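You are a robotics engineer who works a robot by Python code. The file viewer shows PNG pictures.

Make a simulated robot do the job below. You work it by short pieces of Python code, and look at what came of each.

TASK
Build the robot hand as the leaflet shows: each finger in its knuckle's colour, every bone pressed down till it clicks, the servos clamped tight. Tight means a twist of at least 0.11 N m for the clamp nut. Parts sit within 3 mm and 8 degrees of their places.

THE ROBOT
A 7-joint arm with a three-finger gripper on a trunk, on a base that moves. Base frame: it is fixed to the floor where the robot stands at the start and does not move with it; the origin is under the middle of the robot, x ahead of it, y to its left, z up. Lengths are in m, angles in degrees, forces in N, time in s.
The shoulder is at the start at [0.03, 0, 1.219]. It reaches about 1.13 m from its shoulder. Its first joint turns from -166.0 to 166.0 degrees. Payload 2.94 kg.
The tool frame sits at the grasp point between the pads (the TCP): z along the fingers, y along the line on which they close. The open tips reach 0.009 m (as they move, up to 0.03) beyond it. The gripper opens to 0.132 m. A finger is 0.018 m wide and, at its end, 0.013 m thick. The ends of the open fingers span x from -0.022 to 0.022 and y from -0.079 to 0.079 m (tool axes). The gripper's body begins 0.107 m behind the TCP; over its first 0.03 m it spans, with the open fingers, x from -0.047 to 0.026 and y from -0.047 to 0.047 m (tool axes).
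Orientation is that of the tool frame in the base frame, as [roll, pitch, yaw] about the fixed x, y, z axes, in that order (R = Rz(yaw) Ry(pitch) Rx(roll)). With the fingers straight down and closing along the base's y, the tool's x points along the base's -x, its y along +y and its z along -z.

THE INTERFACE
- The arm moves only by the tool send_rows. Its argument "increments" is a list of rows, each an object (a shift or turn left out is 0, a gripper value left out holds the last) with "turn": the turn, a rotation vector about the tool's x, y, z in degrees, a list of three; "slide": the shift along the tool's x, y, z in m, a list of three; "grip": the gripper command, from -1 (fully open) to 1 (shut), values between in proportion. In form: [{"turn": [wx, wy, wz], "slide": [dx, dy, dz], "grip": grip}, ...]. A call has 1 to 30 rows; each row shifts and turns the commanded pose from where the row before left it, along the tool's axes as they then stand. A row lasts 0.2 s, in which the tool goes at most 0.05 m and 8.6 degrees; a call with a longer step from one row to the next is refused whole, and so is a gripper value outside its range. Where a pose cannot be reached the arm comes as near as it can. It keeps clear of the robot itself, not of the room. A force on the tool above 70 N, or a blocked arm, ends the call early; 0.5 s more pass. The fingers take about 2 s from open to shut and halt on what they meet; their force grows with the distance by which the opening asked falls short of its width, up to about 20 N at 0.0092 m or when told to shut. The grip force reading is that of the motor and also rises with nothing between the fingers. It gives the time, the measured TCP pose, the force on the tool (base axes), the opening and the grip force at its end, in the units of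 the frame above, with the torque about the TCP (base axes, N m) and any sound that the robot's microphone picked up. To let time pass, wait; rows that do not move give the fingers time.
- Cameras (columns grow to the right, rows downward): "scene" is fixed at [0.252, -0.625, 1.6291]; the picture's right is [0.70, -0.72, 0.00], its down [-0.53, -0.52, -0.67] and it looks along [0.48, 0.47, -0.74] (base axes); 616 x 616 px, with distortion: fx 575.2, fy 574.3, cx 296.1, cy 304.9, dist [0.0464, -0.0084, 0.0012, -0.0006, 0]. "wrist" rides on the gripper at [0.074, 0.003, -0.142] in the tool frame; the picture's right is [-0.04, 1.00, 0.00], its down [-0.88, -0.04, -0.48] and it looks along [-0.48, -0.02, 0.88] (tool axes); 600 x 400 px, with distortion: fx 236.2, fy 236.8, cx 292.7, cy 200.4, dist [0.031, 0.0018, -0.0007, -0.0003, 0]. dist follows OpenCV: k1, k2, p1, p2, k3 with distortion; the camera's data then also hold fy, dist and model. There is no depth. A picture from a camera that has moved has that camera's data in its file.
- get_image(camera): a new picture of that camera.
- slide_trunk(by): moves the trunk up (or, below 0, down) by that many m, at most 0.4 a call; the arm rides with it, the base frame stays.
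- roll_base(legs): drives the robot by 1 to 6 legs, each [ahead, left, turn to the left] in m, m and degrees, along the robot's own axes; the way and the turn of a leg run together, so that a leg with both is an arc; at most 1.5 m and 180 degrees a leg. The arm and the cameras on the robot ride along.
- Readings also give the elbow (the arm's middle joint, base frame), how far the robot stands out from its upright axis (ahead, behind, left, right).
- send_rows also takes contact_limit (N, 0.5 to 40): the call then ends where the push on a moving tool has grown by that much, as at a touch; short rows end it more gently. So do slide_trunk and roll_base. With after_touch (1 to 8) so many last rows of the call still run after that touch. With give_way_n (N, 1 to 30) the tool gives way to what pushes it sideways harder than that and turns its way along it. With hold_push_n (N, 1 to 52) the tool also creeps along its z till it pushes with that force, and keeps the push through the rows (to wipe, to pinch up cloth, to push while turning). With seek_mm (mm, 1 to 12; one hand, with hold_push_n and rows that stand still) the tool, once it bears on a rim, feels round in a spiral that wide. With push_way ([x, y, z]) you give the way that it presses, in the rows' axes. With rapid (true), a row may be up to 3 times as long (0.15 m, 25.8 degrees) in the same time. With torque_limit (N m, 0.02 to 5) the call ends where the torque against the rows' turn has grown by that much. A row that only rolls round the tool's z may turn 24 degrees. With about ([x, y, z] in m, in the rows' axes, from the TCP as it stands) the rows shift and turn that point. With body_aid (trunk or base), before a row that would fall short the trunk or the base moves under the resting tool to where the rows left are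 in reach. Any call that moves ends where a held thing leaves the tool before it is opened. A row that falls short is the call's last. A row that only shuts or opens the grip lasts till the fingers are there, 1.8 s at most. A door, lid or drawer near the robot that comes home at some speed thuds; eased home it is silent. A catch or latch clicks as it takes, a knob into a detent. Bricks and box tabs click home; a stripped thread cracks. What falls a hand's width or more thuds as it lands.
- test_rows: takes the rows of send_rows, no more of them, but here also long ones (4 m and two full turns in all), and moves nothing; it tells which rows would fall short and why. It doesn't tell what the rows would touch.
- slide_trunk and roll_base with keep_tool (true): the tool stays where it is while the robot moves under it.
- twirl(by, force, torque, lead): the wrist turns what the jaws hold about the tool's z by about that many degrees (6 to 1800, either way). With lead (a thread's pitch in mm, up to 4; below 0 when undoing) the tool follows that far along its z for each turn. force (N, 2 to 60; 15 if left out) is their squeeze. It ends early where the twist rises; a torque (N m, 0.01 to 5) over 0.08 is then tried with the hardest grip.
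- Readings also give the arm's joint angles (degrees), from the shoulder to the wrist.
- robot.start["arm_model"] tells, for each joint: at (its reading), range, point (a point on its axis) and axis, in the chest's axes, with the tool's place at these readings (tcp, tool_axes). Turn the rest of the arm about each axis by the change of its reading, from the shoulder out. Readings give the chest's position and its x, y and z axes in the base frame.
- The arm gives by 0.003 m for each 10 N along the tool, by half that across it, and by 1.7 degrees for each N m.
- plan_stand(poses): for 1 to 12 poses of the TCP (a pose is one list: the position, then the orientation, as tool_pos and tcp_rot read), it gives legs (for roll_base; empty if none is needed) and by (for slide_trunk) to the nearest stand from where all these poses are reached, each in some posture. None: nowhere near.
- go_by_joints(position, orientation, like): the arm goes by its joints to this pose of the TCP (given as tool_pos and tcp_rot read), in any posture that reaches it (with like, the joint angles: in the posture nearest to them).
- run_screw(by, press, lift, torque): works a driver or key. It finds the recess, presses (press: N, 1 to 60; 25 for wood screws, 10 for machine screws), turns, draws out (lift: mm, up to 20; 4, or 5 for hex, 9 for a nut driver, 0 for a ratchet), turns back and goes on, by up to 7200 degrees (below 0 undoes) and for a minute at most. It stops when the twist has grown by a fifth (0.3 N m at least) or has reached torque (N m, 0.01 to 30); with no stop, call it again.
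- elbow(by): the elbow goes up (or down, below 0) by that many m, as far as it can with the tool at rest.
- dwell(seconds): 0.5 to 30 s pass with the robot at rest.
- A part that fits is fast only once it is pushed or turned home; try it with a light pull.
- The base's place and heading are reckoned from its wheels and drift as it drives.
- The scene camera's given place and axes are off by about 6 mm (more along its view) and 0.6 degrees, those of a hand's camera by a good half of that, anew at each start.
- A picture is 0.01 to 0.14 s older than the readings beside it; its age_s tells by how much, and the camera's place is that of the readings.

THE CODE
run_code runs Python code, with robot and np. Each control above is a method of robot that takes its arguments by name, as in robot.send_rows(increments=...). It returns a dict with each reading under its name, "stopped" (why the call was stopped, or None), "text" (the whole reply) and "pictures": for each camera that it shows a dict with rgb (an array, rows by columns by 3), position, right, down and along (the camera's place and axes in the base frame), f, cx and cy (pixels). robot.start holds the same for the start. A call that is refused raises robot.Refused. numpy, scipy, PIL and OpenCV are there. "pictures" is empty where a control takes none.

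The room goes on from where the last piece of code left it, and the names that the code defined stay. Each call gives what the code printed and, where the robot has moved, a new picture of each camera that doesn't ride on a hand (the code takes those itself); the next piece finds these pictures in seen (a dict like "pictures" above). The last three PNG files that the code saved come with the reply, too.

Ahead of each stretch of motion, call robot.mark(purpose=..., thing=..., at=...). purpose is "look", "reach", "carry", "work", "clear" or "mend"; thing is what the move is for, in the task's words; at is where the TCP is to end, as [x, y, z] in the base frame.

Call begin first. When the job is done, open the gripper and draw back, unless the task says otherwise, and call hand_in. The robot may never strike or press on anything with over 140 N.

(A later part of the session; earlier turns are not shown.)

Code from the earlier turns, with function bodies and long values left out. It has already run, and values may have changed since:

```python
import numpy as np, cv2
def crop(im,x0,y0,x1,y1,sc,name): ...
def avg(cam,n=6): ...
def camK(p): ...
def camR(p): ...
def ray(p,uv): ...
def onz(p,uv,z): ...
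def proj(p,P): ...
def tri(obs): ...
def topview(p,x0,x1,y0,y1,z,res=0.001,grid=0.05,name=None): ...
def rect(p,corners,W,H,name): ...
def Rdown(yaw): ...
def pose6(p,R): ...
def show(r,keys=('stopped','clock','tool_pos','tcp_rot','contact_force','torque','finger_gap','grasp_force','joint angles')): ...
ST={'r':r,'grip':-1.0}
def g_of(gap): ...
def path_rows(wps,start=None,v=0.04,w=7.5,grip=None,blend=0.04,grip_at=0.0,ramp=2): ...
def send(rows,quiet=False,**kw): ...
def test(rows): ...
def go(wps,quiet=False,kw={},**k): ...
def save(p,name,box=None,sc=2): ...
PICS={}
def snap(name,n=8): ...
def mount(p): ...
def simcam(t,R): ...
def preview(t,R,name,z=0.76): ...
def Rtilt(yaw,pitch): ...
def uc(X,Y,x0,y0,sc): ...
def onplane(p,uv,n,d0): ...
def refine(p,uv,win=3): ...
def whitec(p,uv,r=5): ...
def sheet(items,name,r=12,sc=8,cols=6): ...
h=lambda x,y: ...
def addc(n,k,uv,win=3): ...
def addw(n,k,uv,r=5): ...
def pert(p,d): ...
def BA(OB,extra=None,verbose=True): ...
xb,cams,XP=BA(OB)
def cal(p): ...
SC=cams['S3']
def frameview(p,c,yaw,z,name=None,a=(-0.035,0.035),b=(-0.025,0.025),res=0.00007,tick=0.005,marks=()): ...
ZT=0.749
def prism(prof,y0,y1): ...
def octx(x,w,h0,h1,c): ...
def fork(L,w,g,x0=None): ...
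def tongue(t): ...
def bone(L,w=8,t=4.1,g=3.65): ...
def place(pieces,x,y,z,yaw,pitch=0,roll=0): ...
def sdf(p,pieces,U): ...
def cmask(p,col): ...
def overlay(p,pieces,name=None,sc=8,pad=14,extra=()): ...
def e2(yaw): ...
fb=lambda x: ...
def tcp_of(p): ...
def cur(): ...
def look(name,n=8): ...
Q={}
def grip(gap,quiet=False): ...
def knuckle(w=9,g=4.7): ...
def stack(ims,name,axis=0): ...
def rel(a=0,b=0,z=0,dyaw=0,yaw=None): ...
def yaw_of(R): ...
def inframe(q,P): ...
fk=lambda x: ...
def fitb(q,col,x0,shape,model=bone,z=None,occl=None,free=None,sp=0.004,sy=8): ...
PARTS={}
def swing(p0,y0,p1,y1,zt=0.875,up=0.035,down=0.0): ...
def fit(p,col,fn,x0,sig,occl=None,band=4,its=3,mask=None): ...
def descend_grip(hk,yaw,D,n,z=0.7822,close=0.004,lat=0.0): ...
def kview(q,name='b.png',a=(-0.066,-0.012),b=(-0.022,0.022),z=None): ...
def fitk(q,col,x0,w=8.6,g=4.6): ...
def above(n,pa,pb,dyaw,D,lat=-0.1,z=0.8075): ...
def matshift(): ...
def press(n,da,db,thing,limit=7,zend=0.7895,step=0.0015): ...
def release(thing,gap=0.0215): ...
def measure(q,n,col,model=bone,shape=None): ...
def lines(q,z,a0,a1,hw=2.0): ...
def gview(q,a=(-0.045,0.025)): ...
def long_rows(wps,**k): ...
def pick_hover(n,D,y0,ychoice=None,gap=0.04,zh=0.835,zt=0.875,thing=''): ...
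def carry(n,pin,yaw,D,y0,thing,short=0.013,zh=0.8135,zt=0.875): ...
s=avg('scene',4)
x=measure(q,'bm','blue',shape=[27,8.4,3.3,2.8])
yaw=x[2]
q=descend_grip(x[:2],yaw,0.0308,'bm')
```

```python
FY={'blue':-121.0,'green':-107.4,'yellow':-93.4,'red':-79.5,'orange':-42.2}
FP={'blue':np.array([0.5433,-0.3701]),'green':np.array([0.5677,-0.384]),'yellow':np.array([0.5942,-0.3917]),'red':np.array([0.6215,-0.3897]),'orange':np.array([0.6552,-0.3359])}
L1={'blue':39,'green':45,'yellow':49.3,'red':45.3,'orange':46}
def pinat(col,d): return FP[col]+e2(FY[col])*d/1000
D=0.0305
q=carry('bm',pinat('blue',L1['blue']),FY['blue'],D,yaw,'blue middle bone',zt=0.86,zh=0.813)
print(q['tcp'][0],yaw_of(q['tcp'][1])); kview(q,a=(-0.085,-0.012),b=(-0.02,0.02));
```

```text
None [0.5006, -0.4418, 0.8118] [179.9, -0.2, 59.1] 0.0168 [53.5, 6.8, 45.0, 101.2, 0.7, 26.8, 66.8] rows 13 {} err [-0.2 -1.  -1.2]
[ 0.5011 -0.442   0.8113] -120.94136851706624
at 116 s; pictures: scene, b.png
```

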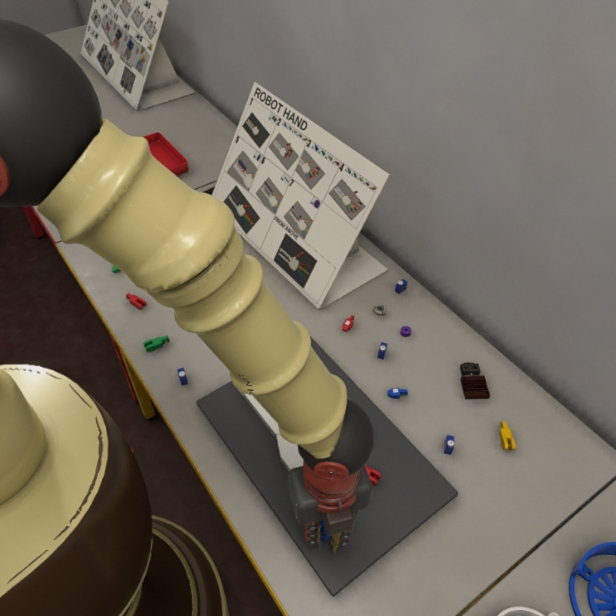

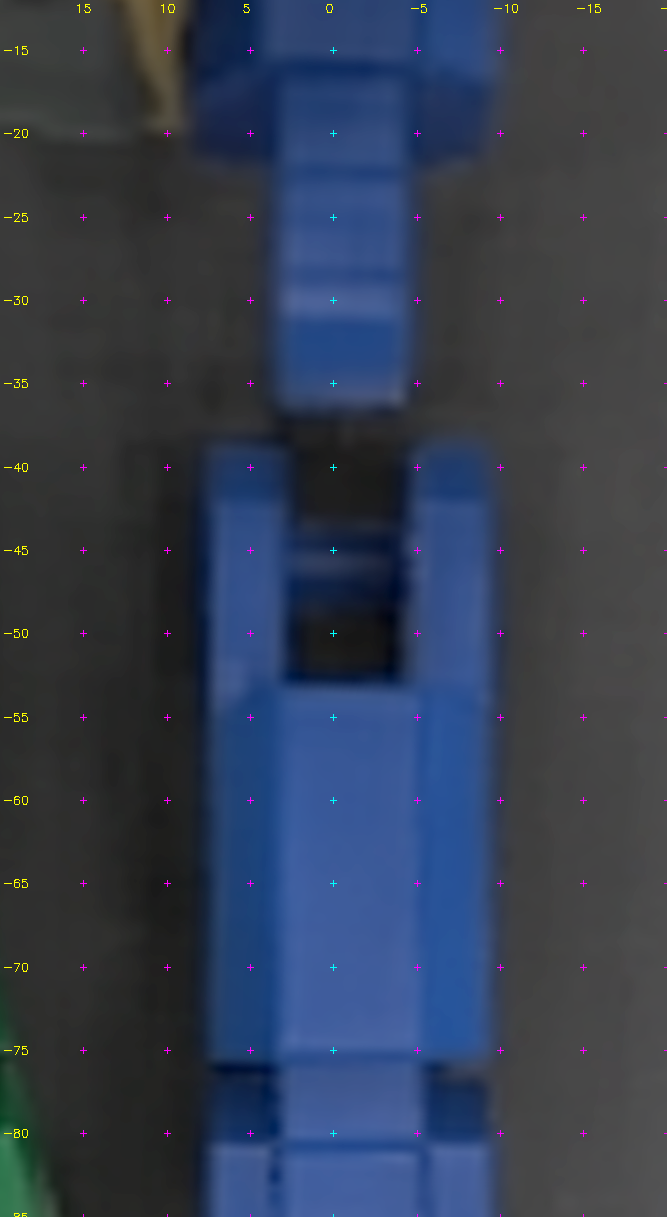

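```python
q=above('bm',-44.65,-0.95,0.1,D,lat=-0.15,z=0.808)
kview(q,a=(-0.055,-0.015),b=(-0.015,0.015));
```

```text
{'tool_pos': [0.5082, -0.4291, 0.8081], 'tcp_rot': [180.0, -0.1, 59.1], 'contact_force': [-0.3, -0.4, -0.8]}
  | joints allow a turn about the tool's z of: [100.0, -240.0]
err [0.7 0.5 0.4]
at 117 s; pictures: scene, b.png
```

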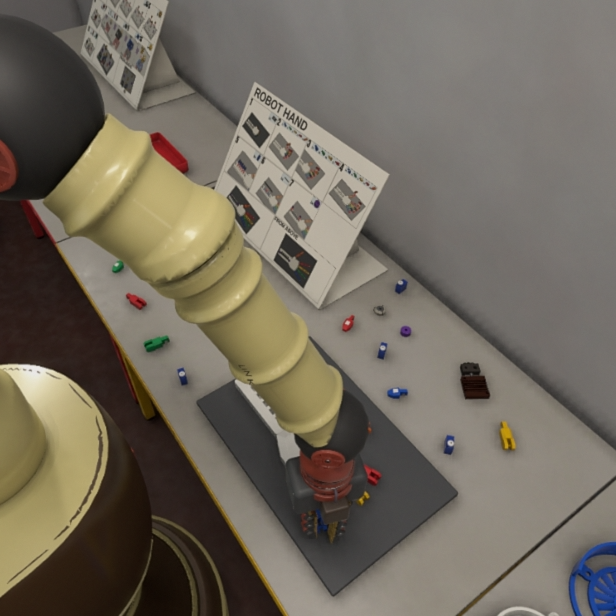

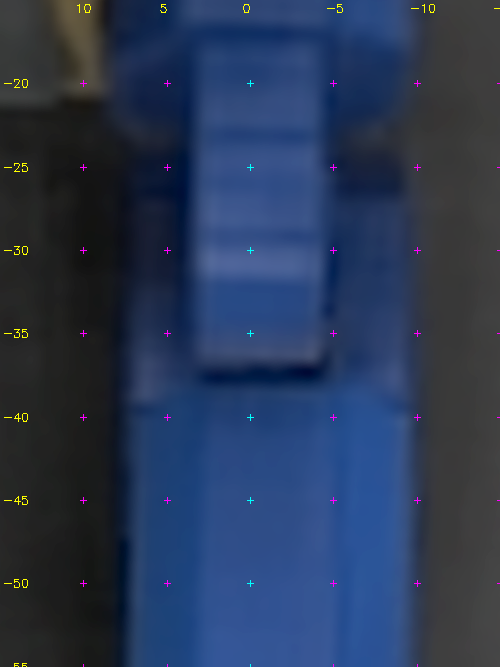

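```python
def nudge(n,da,db,dz=0):
    r=send([{'slide':[-da/1000,db/1000,dz/1000]}],True); print(r['tool_pos'],r['tcp_rot'],r['contact_force']); return look(n+'_n')
q=nudge('bm',0.85,-0.9)
kview(q,a=(-0.055,-0.015),b=(-0.015,0.015));
```

```text
[0.5056, -0.4291, 0.808] [-179.9, 0.2, 59.1] [-0.4, 0.6, -0.8]
at 118 s; pictures: scene, b.png
```

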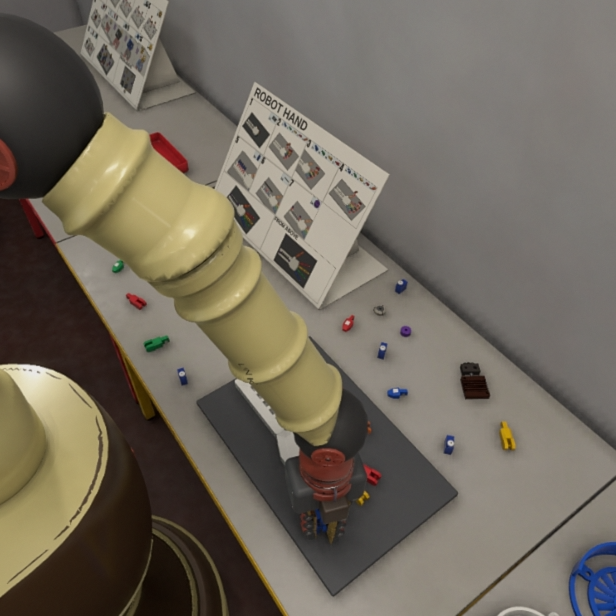

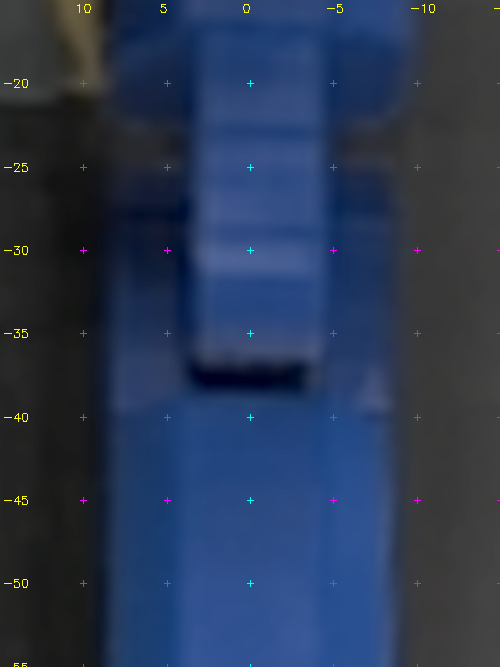

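```python
q=press('bm',0.1,0.2,'blue middle bone'); print(q['tcp'][0])
kview(q,a=(-0.05,0.008),b=(-0.02,0.03));
```

```text
stopped in row 14: [0.5062, -0.4288, 0.7924] [-179.8, -0.2, 59.0] [0.3, 0.3, -0.8] [-0.02, -0.01, 0.01] 0.017 ['heard: snap']
[ 0.5071 -0.4298  0.7926]
at 121 s; pictures: scene, b.png
```

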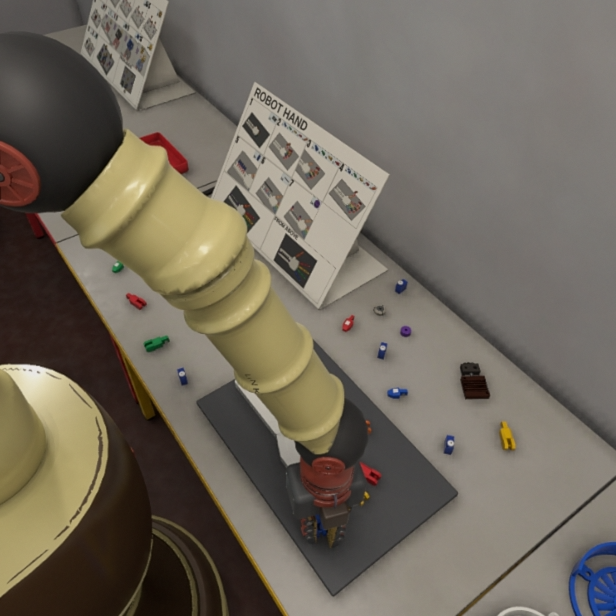

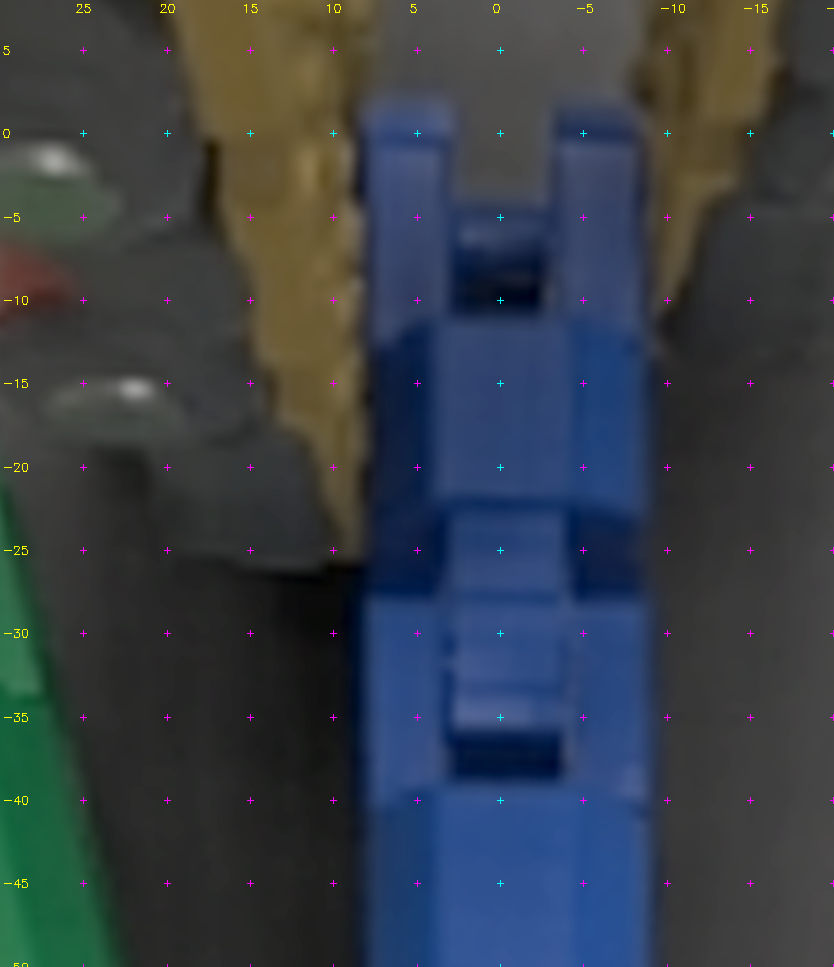

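```python
release('blue middle bone',0.022)
q=pick_hover('gm',0.031,-121,thing='green middle bone',zt=0.88,gap=0.036,zh=0.83)
x=measure(q,'gm','green',shape=[32,8.4,3.4,2.9]); save(q,'a.png')
```

```text
released 0.0219 [-0.1, -0.1, -0.5] [0.5071, -0.4299, 0.7931]
None [0.5437, 0.0406, 0.8295] [179.7, 0.1, -14.0] [-20.5, -6.8, 47.1, 118.8, -0.5, 21.0, -145.1] rows 30 {'rapid': True} err [-1.1  0.7 -0.5]
gm [  0.5727   0.0301 160.3893  30.6116   8.1248   3.5793   2.8921] 0.127 [-30.2954   1.9505] 166.00756941558672
at 129 s; pictures: scene, b.png, a.png
```

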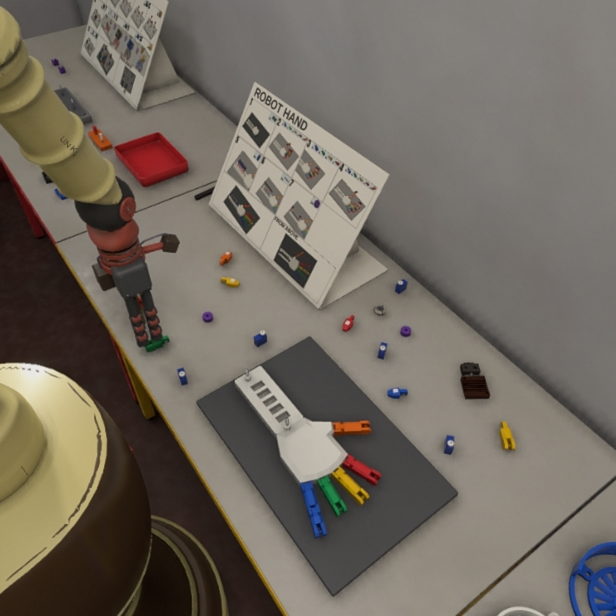

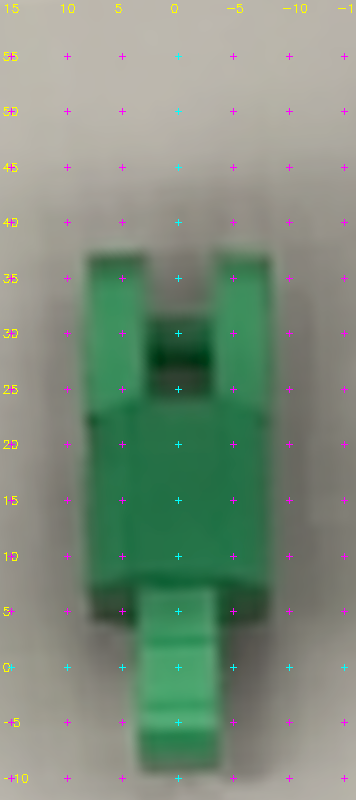

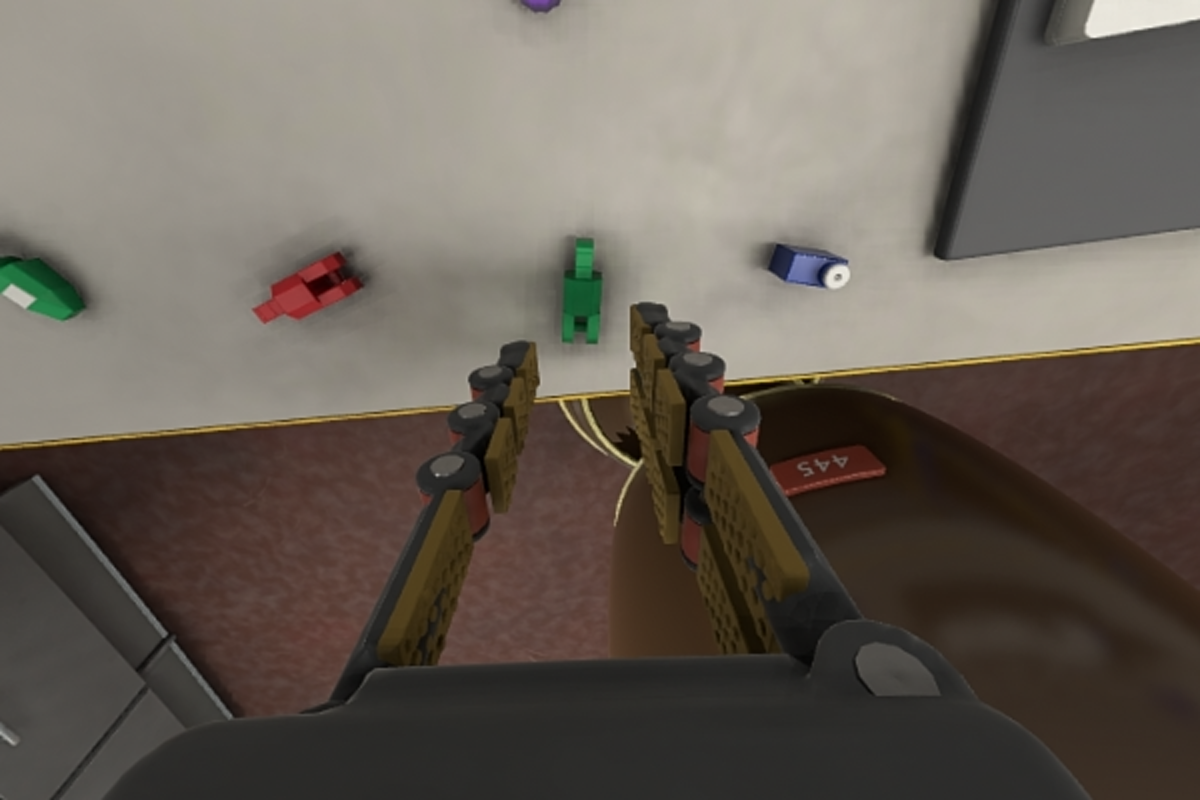

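```python
yaw=x[2]
q=descend_grip(x[:2]-e2(yaw)*0.0005,yaw,0.0313,'gm'); gview(q,a=(-0.045,0.02))
```

```text
{'stopped': None, 'clock': 131.5, 'tool_pos': [0.5437, 0.0425, 0.7824], 'tcp_rot': [180.0, 0.1, -19.4], 'contact_force': [-0.7, 0.1, 0.5], 'torque': [0.03, 0.0, -0.02], 'finger_gap': 0.0169, 'grasp_force': 20.1, 'joint angles': [-20.7, -1.8, 51.3, 115.8, 0.4, 14.4, -140.3]}
  | mean force: [0.03, 0.05, -0.2] | joints allow a turn about the tool's z of: [310.0, -30.0]
[ 0.2  1.6 -0.4]
lines [(np.float64(-41.4), np.float64(41.2)), (np.float64(-38.6), np.float64(5.1)), (np.float64(-35.7), np.float64(16.8)), (np.float64(-29.8), np.float64(18.5)), (np.float64(-26.2), np.float64(2.3)), (np.float64(-24.3), np.float64(27.2))]
at 132 s; pictures: scene, b.png
```

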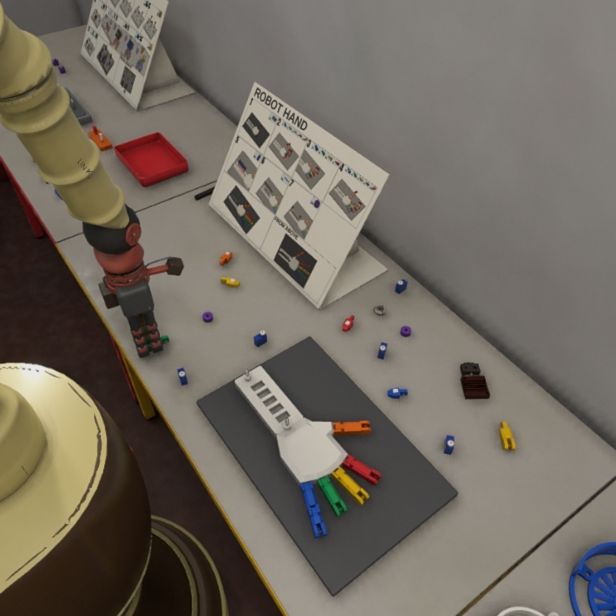

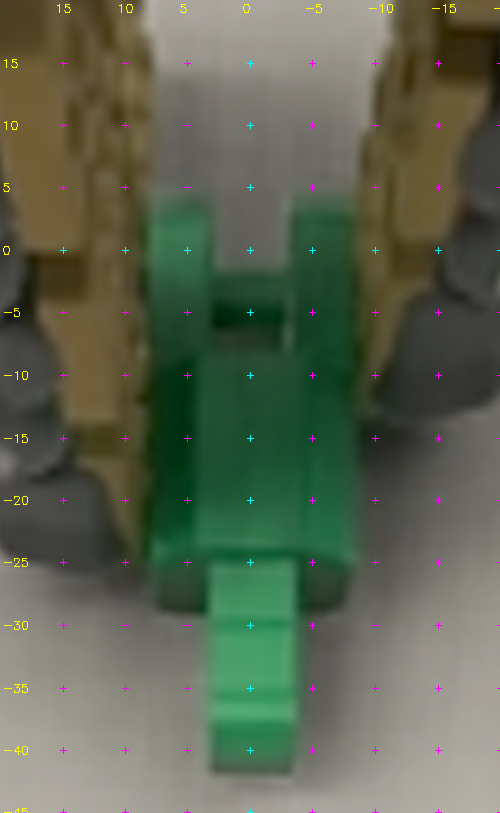

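```python
D=0.0325; L2={'blue':28.2,'green':33}
q=carry('gm',pinat('green',L1['green']),FY['green'],D,yaw,'green middle bone',zt=0.875,zh=0.8135,short=0.012)
print(q['tcp'][0],yaw_of(q['tcp'][1])); kview(q,a=(-0.075,-0.015),b=(-0.018,0.018));
```

```text
None [0.5398, -0.4697, 0.8123] [-180.0, -0.5, 72.5] 0.0169 [51.9, 13.6, 40.1, 96.4, 0.9, 29.9, 54.8] rows 30 {'rapid': True} err [-1.1 -0.3 -1.2]
[ 0.5399 -0.47    0.8118] -107.48462551357406
at 139 s; pictures: scene, b.png
```

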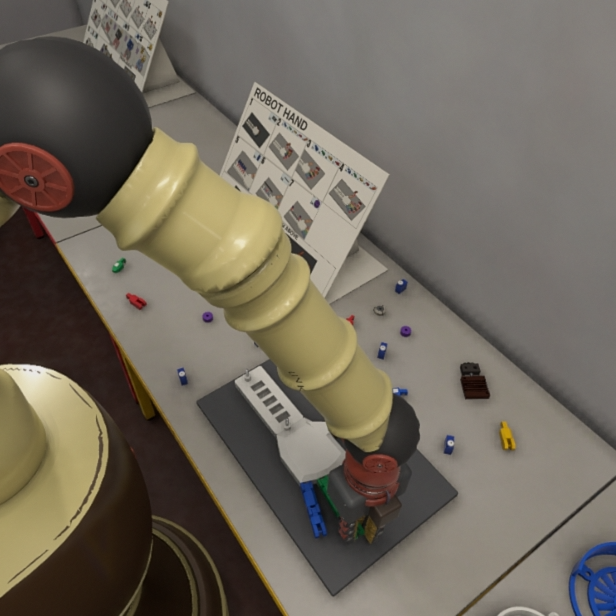

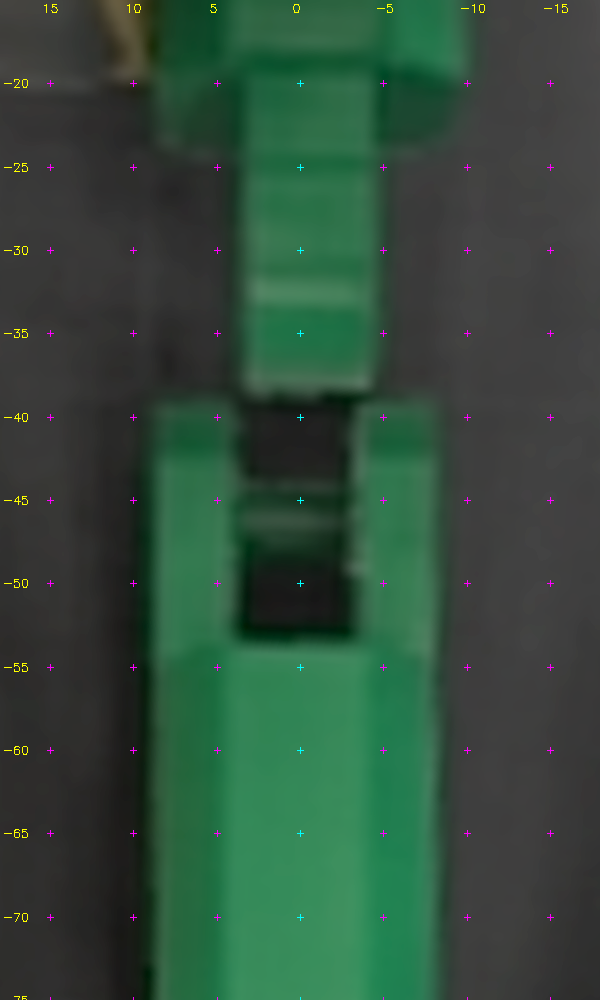

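```python
q=above('gm',-45.1,0.2,0.0,D,lat=-0.15,z=0.8085)
kview(q,a=(-0.055,-0.015),b=(-0.015,0.015));
```

```text
{'tool_pos': [0.5438, -0.4575, 0.8095], 'tcp_rot': [179.9, 0.3, 72.6], 'contact_force': [0.7, -0.7, -0.3]}
  | joints allow a turn about the tool's z of: [110.0, -230.0]
err [0.1 0.4 1.3]
at 140 s; pictures: scene, b.png
```

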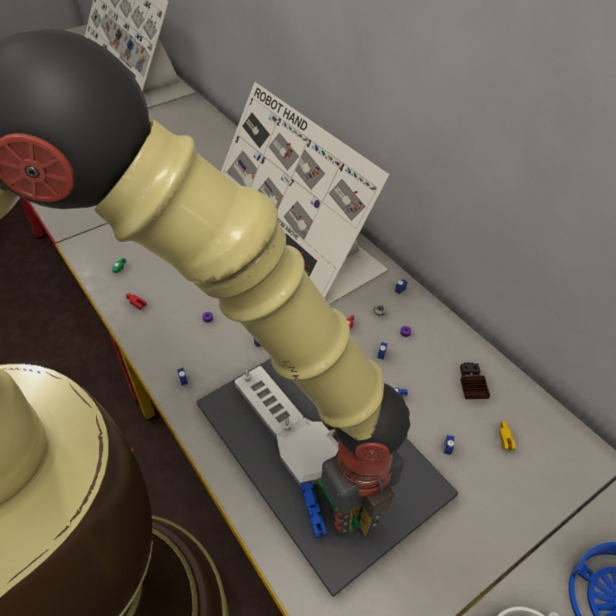

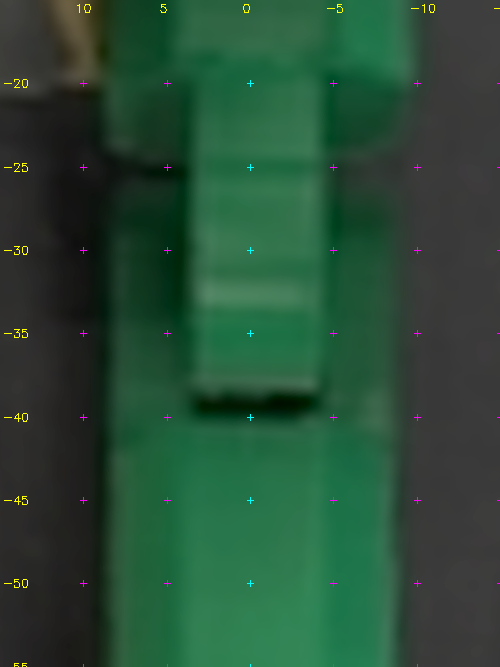

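```python
q=press('gm',0.75,0.1,'green middle bone'); print(q['tcp'][0])
kview(q,a=(-0.05,0.008),b=(-0.02,0.02));
```

```text
stopped in row 15: [0.5441, -0.4579, 0.7938] [179.9, 0.2, 72.6] [0.5, 1.3, 0.3] [0.02, 0.02, 0.01] 0.0169 ['heard: snap']
[ 0.5446 -0.4581  0.7941]
at 143 s; pictures: scene, b.png
```

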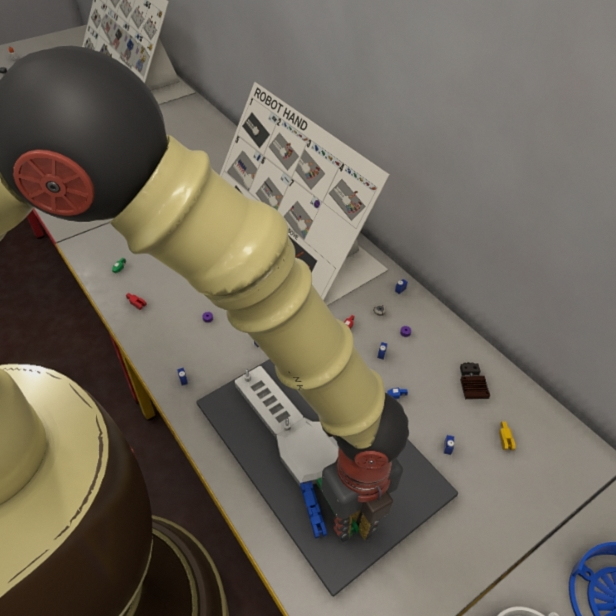

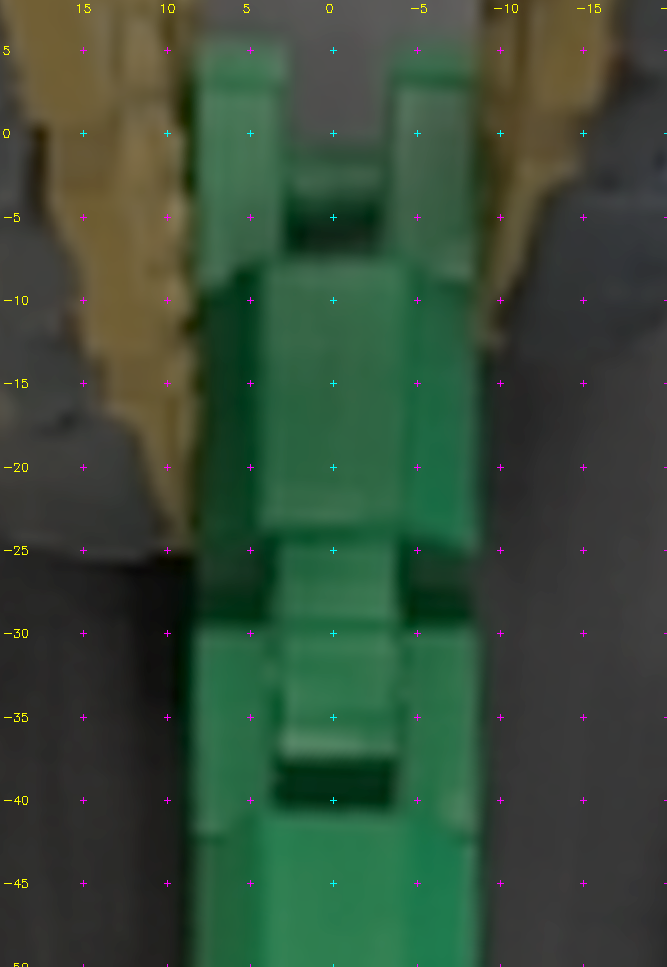

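```python
xx,rms,_,ps=fitb(Q['bm_h'],'yellow',PARTS['ym'][:3],[35.4,8.6,3.6,2.8]); print(xx,rms); PARTS['ym'][:3]=xx
release('green middle bone',0.022)
q=pick_hover('ym',0.031,-107.4,thing='yellow middle bone',zt=0.86,gap=0.036,zh=0.83)
x=measure(q,'ym','yellow',shape=[35.5,8.6,3.6,2.9])
```

```text
[   0.859    -0.5286 -137.1257] 0.14851894953631475
released 0.0215 [0.2, 0.5, 0.0] [0.5433, -0.4581, 0.7947]
None [0.8372, -0.549, 0.8313] [-180.0, 0.3, 42.6] [37.9, 49.3, 20.0, 53.1, -0.1, 57.3, 99.6] rows 10 {} err [0.9 0.7 1.3]
ym [   0.859    -0.5283 -136.8879   34.1007    8.7516    4.2356    2.6647] 0.144 [-30.5062  -0.9905] -137.41958857323968
at 147 s; pictures: scene, b.png
```

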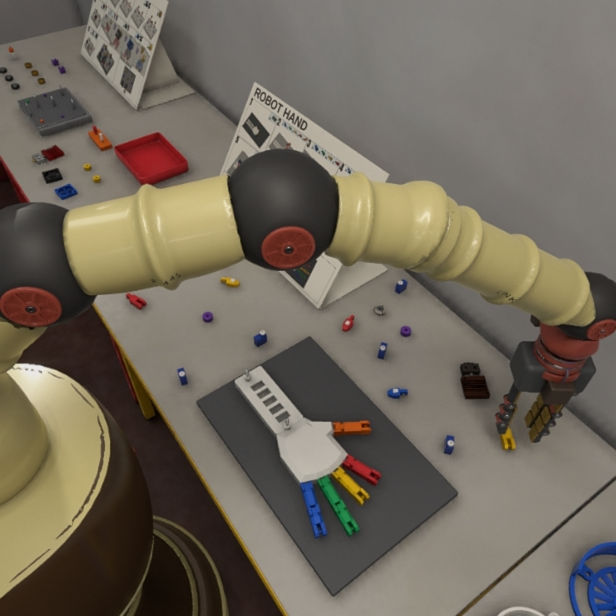

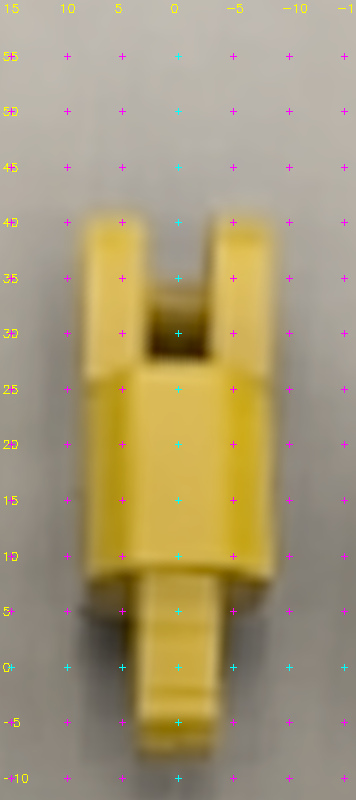

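```python
yaw=x[2]
q=descend_grip(x[:2]+e2(yaw)*0.0005,yaw,0.0315,'ym'); gview(q,a=(-0.045,0.02))
```

```text
{'stopped': None, 'clock': 149.3, 'tool_pos': [0.8354, -0.5523, 0.7825], 'tcp_rot': [180.0, -0.2, 43.3], 'contact_force': [-0.3, -0.2, 0.1], 'torque': [-0.01, 0.0, 0.02], 'finger_gap': 0.0171, 'grasp_force': 20.4, 'joint angles': [38.2, 52.6, 21.1, 52.0, 0.4, 53.7, 98.4]}
  | mean force: [0.16, -0.11, -0.15] | joints allow a turn about the tool's z of: [70.0, -270.0]
[-0.  -2.3 -0.3]
lines [(np.float64(-41.0), np.float64(18.9)), (np.float64(-38.6), np.float64(5.6)), (np.float64(-35.2), np.float64(13.3)), (np.float64(-32.1), np.float64(4.6)), (np.float64(-29.5), np.float64(9.1)), (np.float64(-24.2), np.float64(42.7))]
at 149 s; pictures: scene, b.png
```

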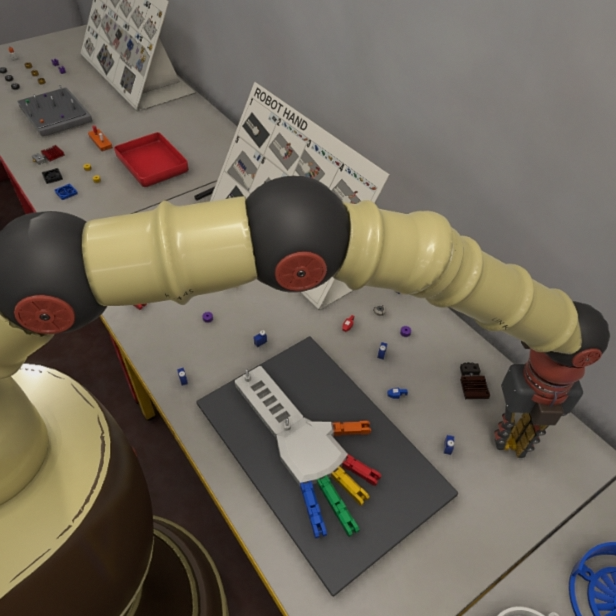

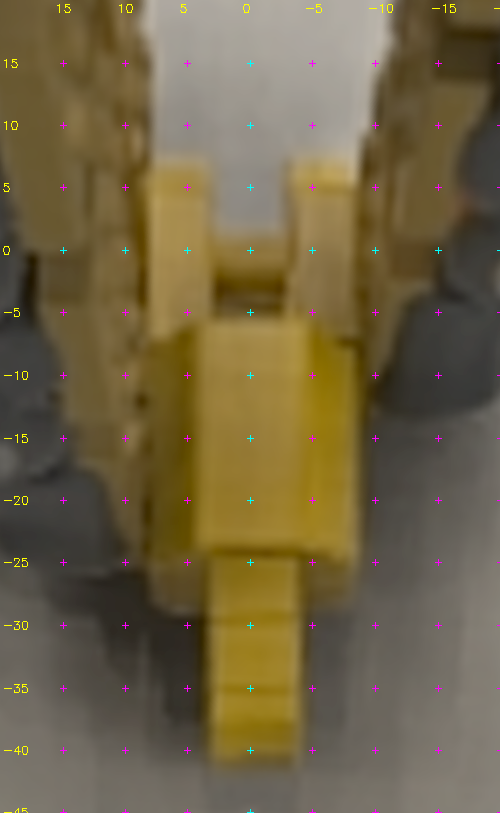

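```python
D=0.0321; L2['yellow']=35.3
q=carry('ym',pinat('yellow',L1['yellow']),FY['yellow'],D,yaw,'yellow middle bone',zt=0.86,zh=0.8135,short=0.012)
print(q['tcp'][0],yaw_of(q['tcp'][1])); kview(q,a=(-0.075,-0.015),b=(-0.018,0.018));
```

```text
None [0.5888, -0.4838, 0.8121] [-180.0, -0.2, 86.9] 0.0171 [48.5, 18.1, 38.2, 90.4, 0.1, 33.2, 44.6] rows 9 {} err [ 0.1  1.1 -1.4]
[ 0.5893 -0.4836  0.8126] -93.08092824733852
at 152 s; pictures: scene, b.png
```

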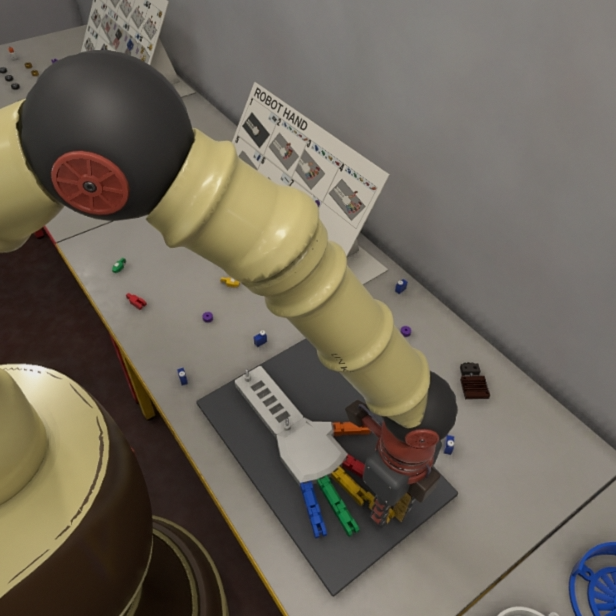

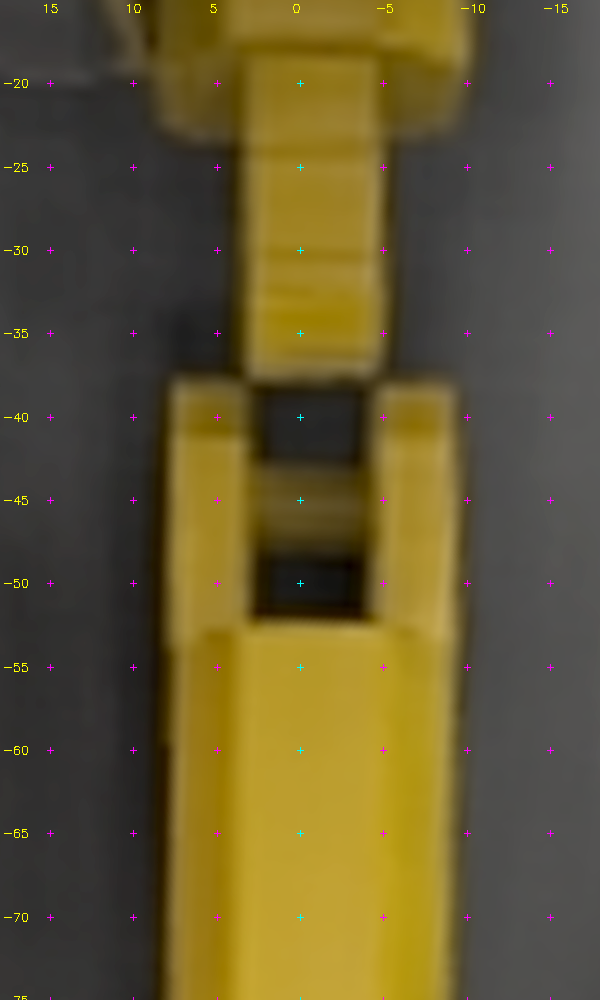

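```python
q=above('ym',-43.6,-0.75,-0.2,D,lat=-0.4,z=0.8088)
kview(q,a=(-0.055,-0.015),b=(-0.015,0.015));
```

```text
{'tool_pos': [0.5898, -0.4725, 0.809], 'tcp_rot': [180.0, 0.1, 86.9], 'contact_force': [-0.7, -0.2, -0.6]}
  | joints allow a turn about the tool's z of: [120.0, -210.0]
err [ 0.1 -0.5 -0.3]
at 153 s; pictures: scene, b.png
```

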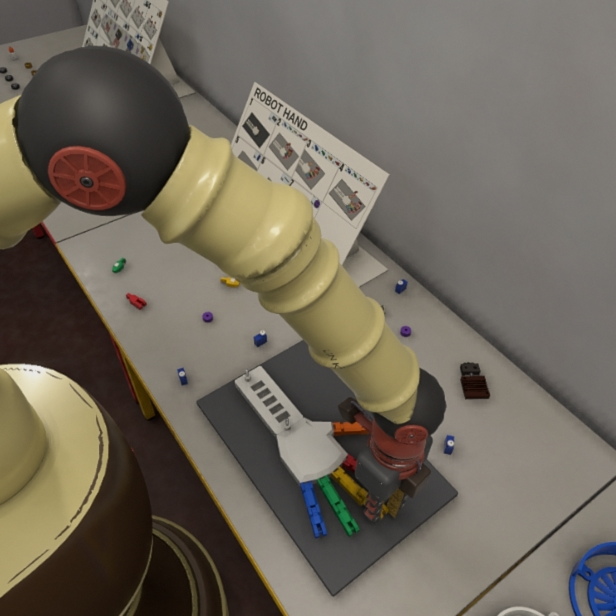

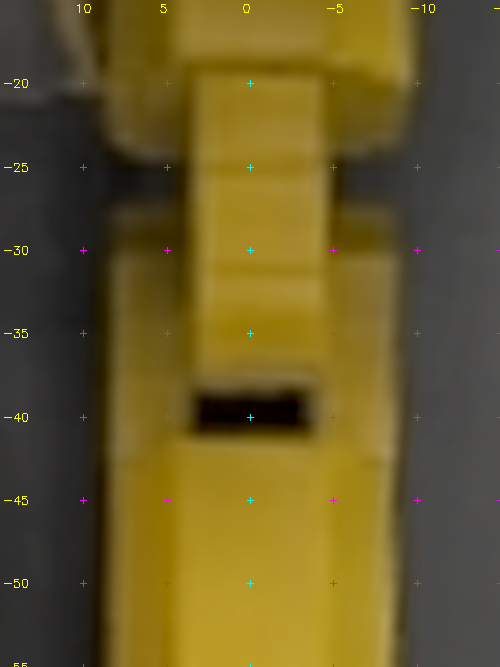

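```python
q=press('ym',-0.55,0.25,'yellow middle bone'); print(q['tcp'][0])
kview(q,a=(-0.05,0.01),b=(-0.02,0.02));
```

```text
stopped in row 14: [0.5882, -0.4712, 0.794] [179.9, 0.0, 86.9] [-0.5, 0.4, 0.9] [0.07, -0.01, 0.02] 0.0171 ['heard: snap']
[ 0.5894 -0.4719  0.7939]
at 156 s; pictures: scene, b.png
```

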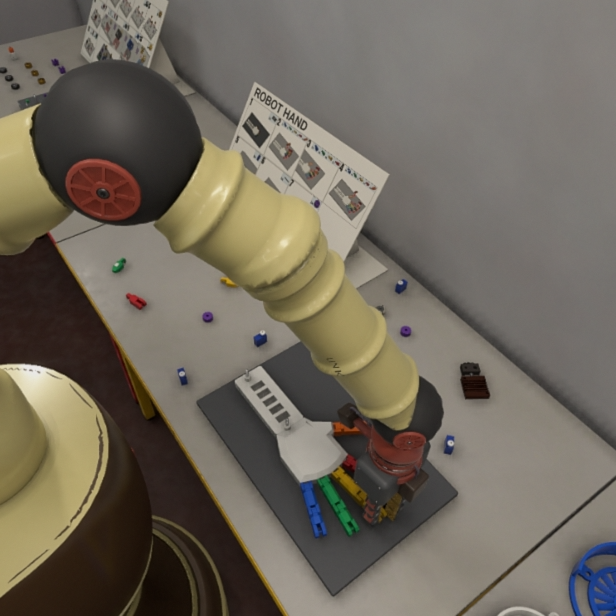

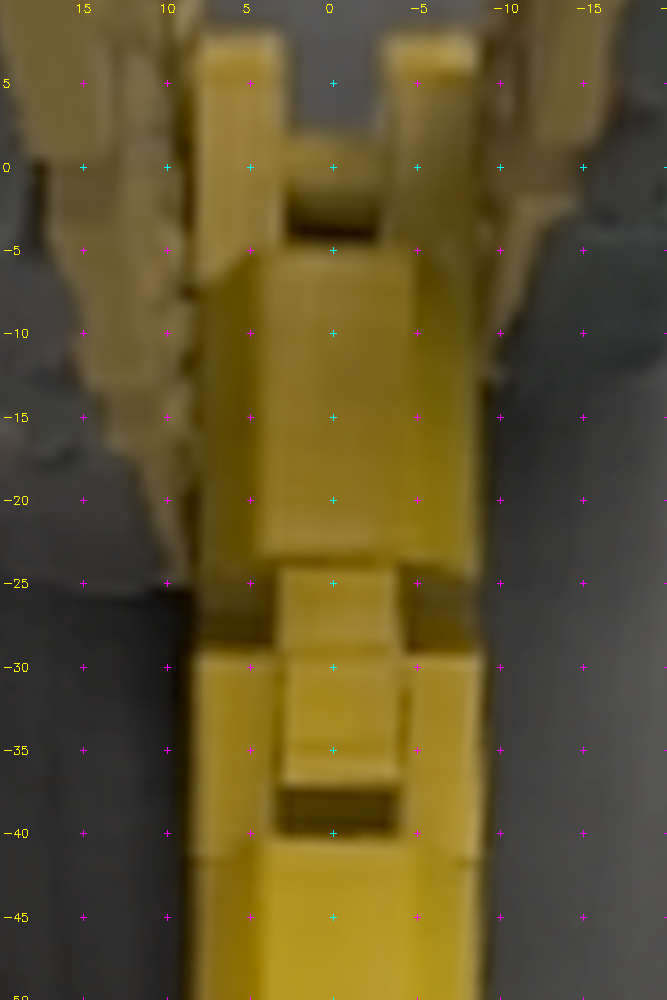

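```python
for k in ('gm_h','op_h'):
    xx,rms,_,ps=fitb(Q[k],'red',PARTS['rm'][:3],[32.5,8.4,3.5,2.9]); print(xx,rms)
    PARTS['rm'][:3]=(PARTS['rm'][:3]+xx)/2
release('yellow middle bone',0.022)
q=pick_hover('rm',0.031,-93.2,thing='red middle bone',zt=0.88,gap=0.036,zh=0.83)
x=measure(q,'rm','red',shape=[32.5,8.4,3.5,2.9]); save(q,'a.png')
```

```text
[  0.5909   0.1716 -81.9786] 0.12929884596695237
[  0.5921   0.1729 -82.3789] 0.14984554338823614
released 0.0217 [0.1, -0.2, -0.6] [0.5889, -0.472, 0.7943]
None [0.5963, 0.1405, 0.8298] [-180.0, 0.2, 97.2] [-30.6, 3.7, 42.7, 107.3, -0.4, 26.2, 113.8] rows 17 {} err [ 0.  -1.  -0.2]
rm [  0.5914   0.1713 -81.8575  30.5119   8.3918   3.646    2.8055] 0.149 [-31.0332  -1.5126] -82.85527730870557
at 162 s; pictures: scene, b.png, a.png
```

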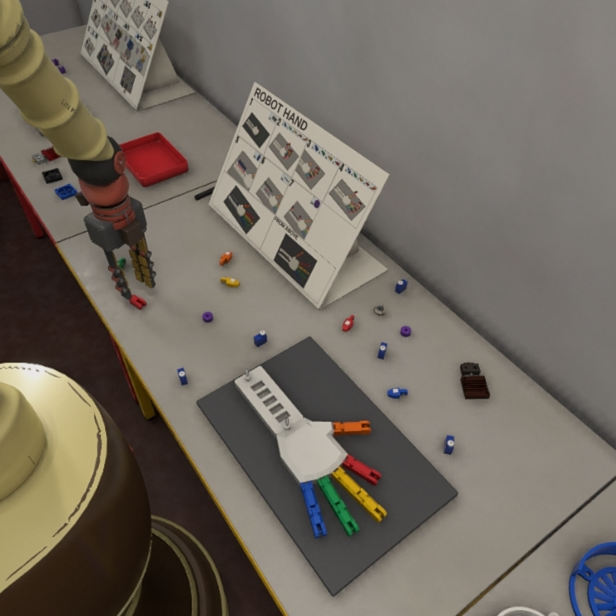

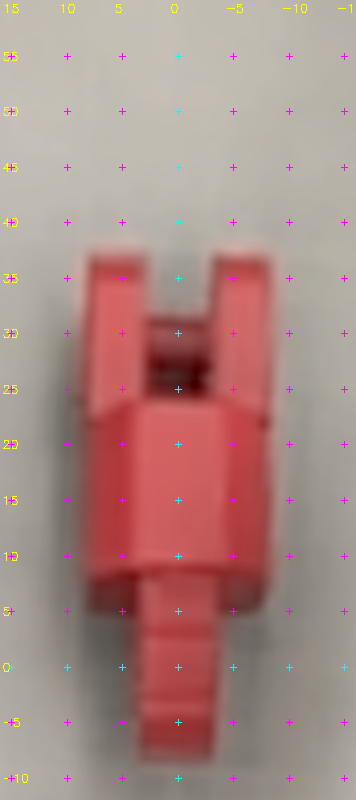

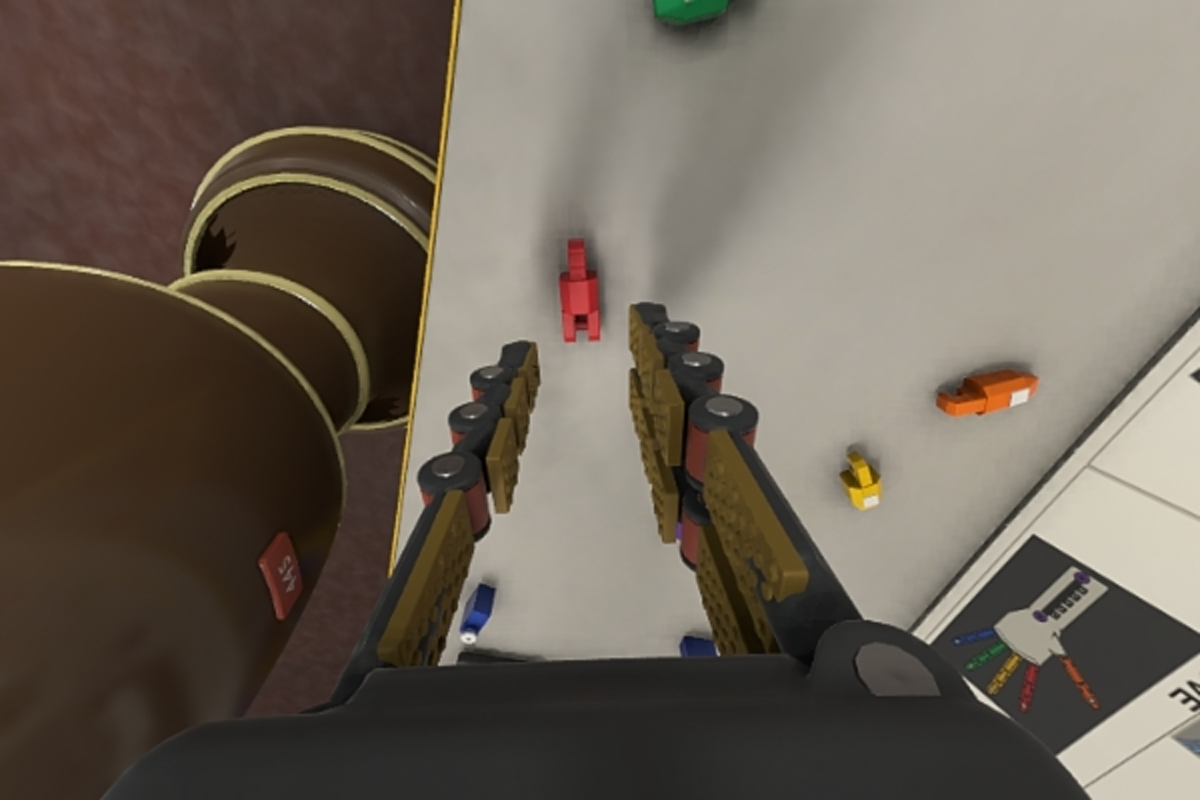

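```python
yaw=x[2]
q=descend_grip(x[:2],yaw,0.0313,'rm'); gview(q,a=(-0.045,0.02))
```

```text
{'stopped': None, 'clock': 163.7, 'tool_pos': [0.5965, 0.1412, 0.7809], 'tcp_rot': [179.8, 0.0, 98.3], 'contact_force': [-0.6, -0.7, 0.4], 'torque': [0.03, 0.01, -0.01], 'finger_gap': 0.0174, 'grasp_force': 19.2, 'joint angles': [-30.7, 8.3, 45.8, 105.0, -0.3, 20.4, 112.8]}
  | mean force: [0.11, 0.09, -0.01] | joints allow a turn about the tool's z of: [60.0, -280.0]
[ 1.3  1.6 -1.2]
lines [(np.float64(-41.7), np.float64(2.3)), (np.float64(-39.1), np.float64(11.9)), (np.float64(-36.8), np.float64(5.3)), (np.float64(-33.1), np.float64(9.3)), (np.float64(-29.5), np.float64(5.8)), (np.float64(-27.4), np.float64(12.7)), (np.float64(-21.7), np.float64(19.2))]
at 164 s; pictures: scene, b.png
```

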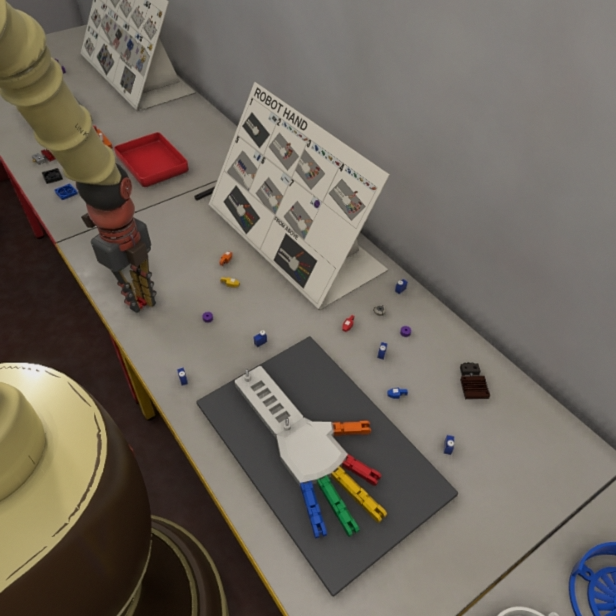

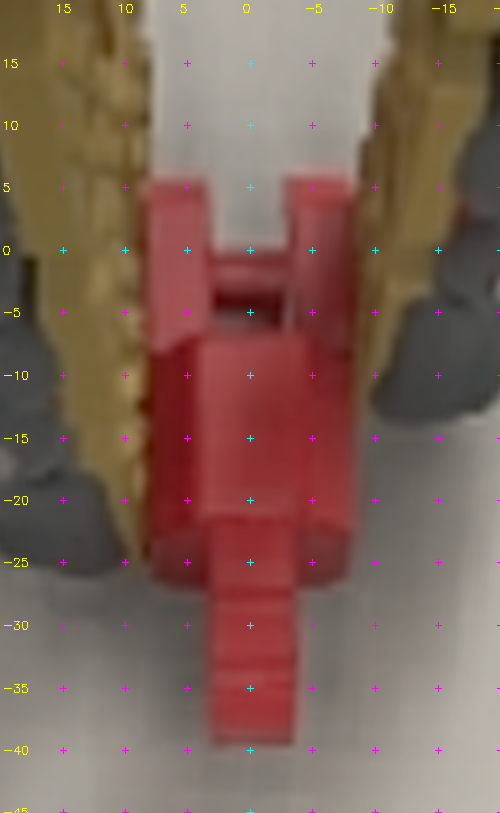

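```python
D=0.030; L2['red']=32.2
q=carry('rm',pinat('red',L1['red']),FY['red'],D,yaw,'red middle bone',zt=0.88,zh=0.8135,short=0.012)
print(q['tcp'][0],yaw_of(q['tcp'][1])); kview(q,a=(-0.075,-0.015),b=(-0.018,0.018));
```

```text
None [0.6377, -0.4763, 0.8138] [179.9, -0.2, 100.6] 0.0174 [44.5, 21.5, 36.2, 86.8, 0.4, 35.3, 34.7] rows 17 {} err [ 0.3 -0.8  0.3]
[ 0.6372 -0.4765  0.8132] -79.45949729186641
at 168 s; pictures: scene, b.png
```

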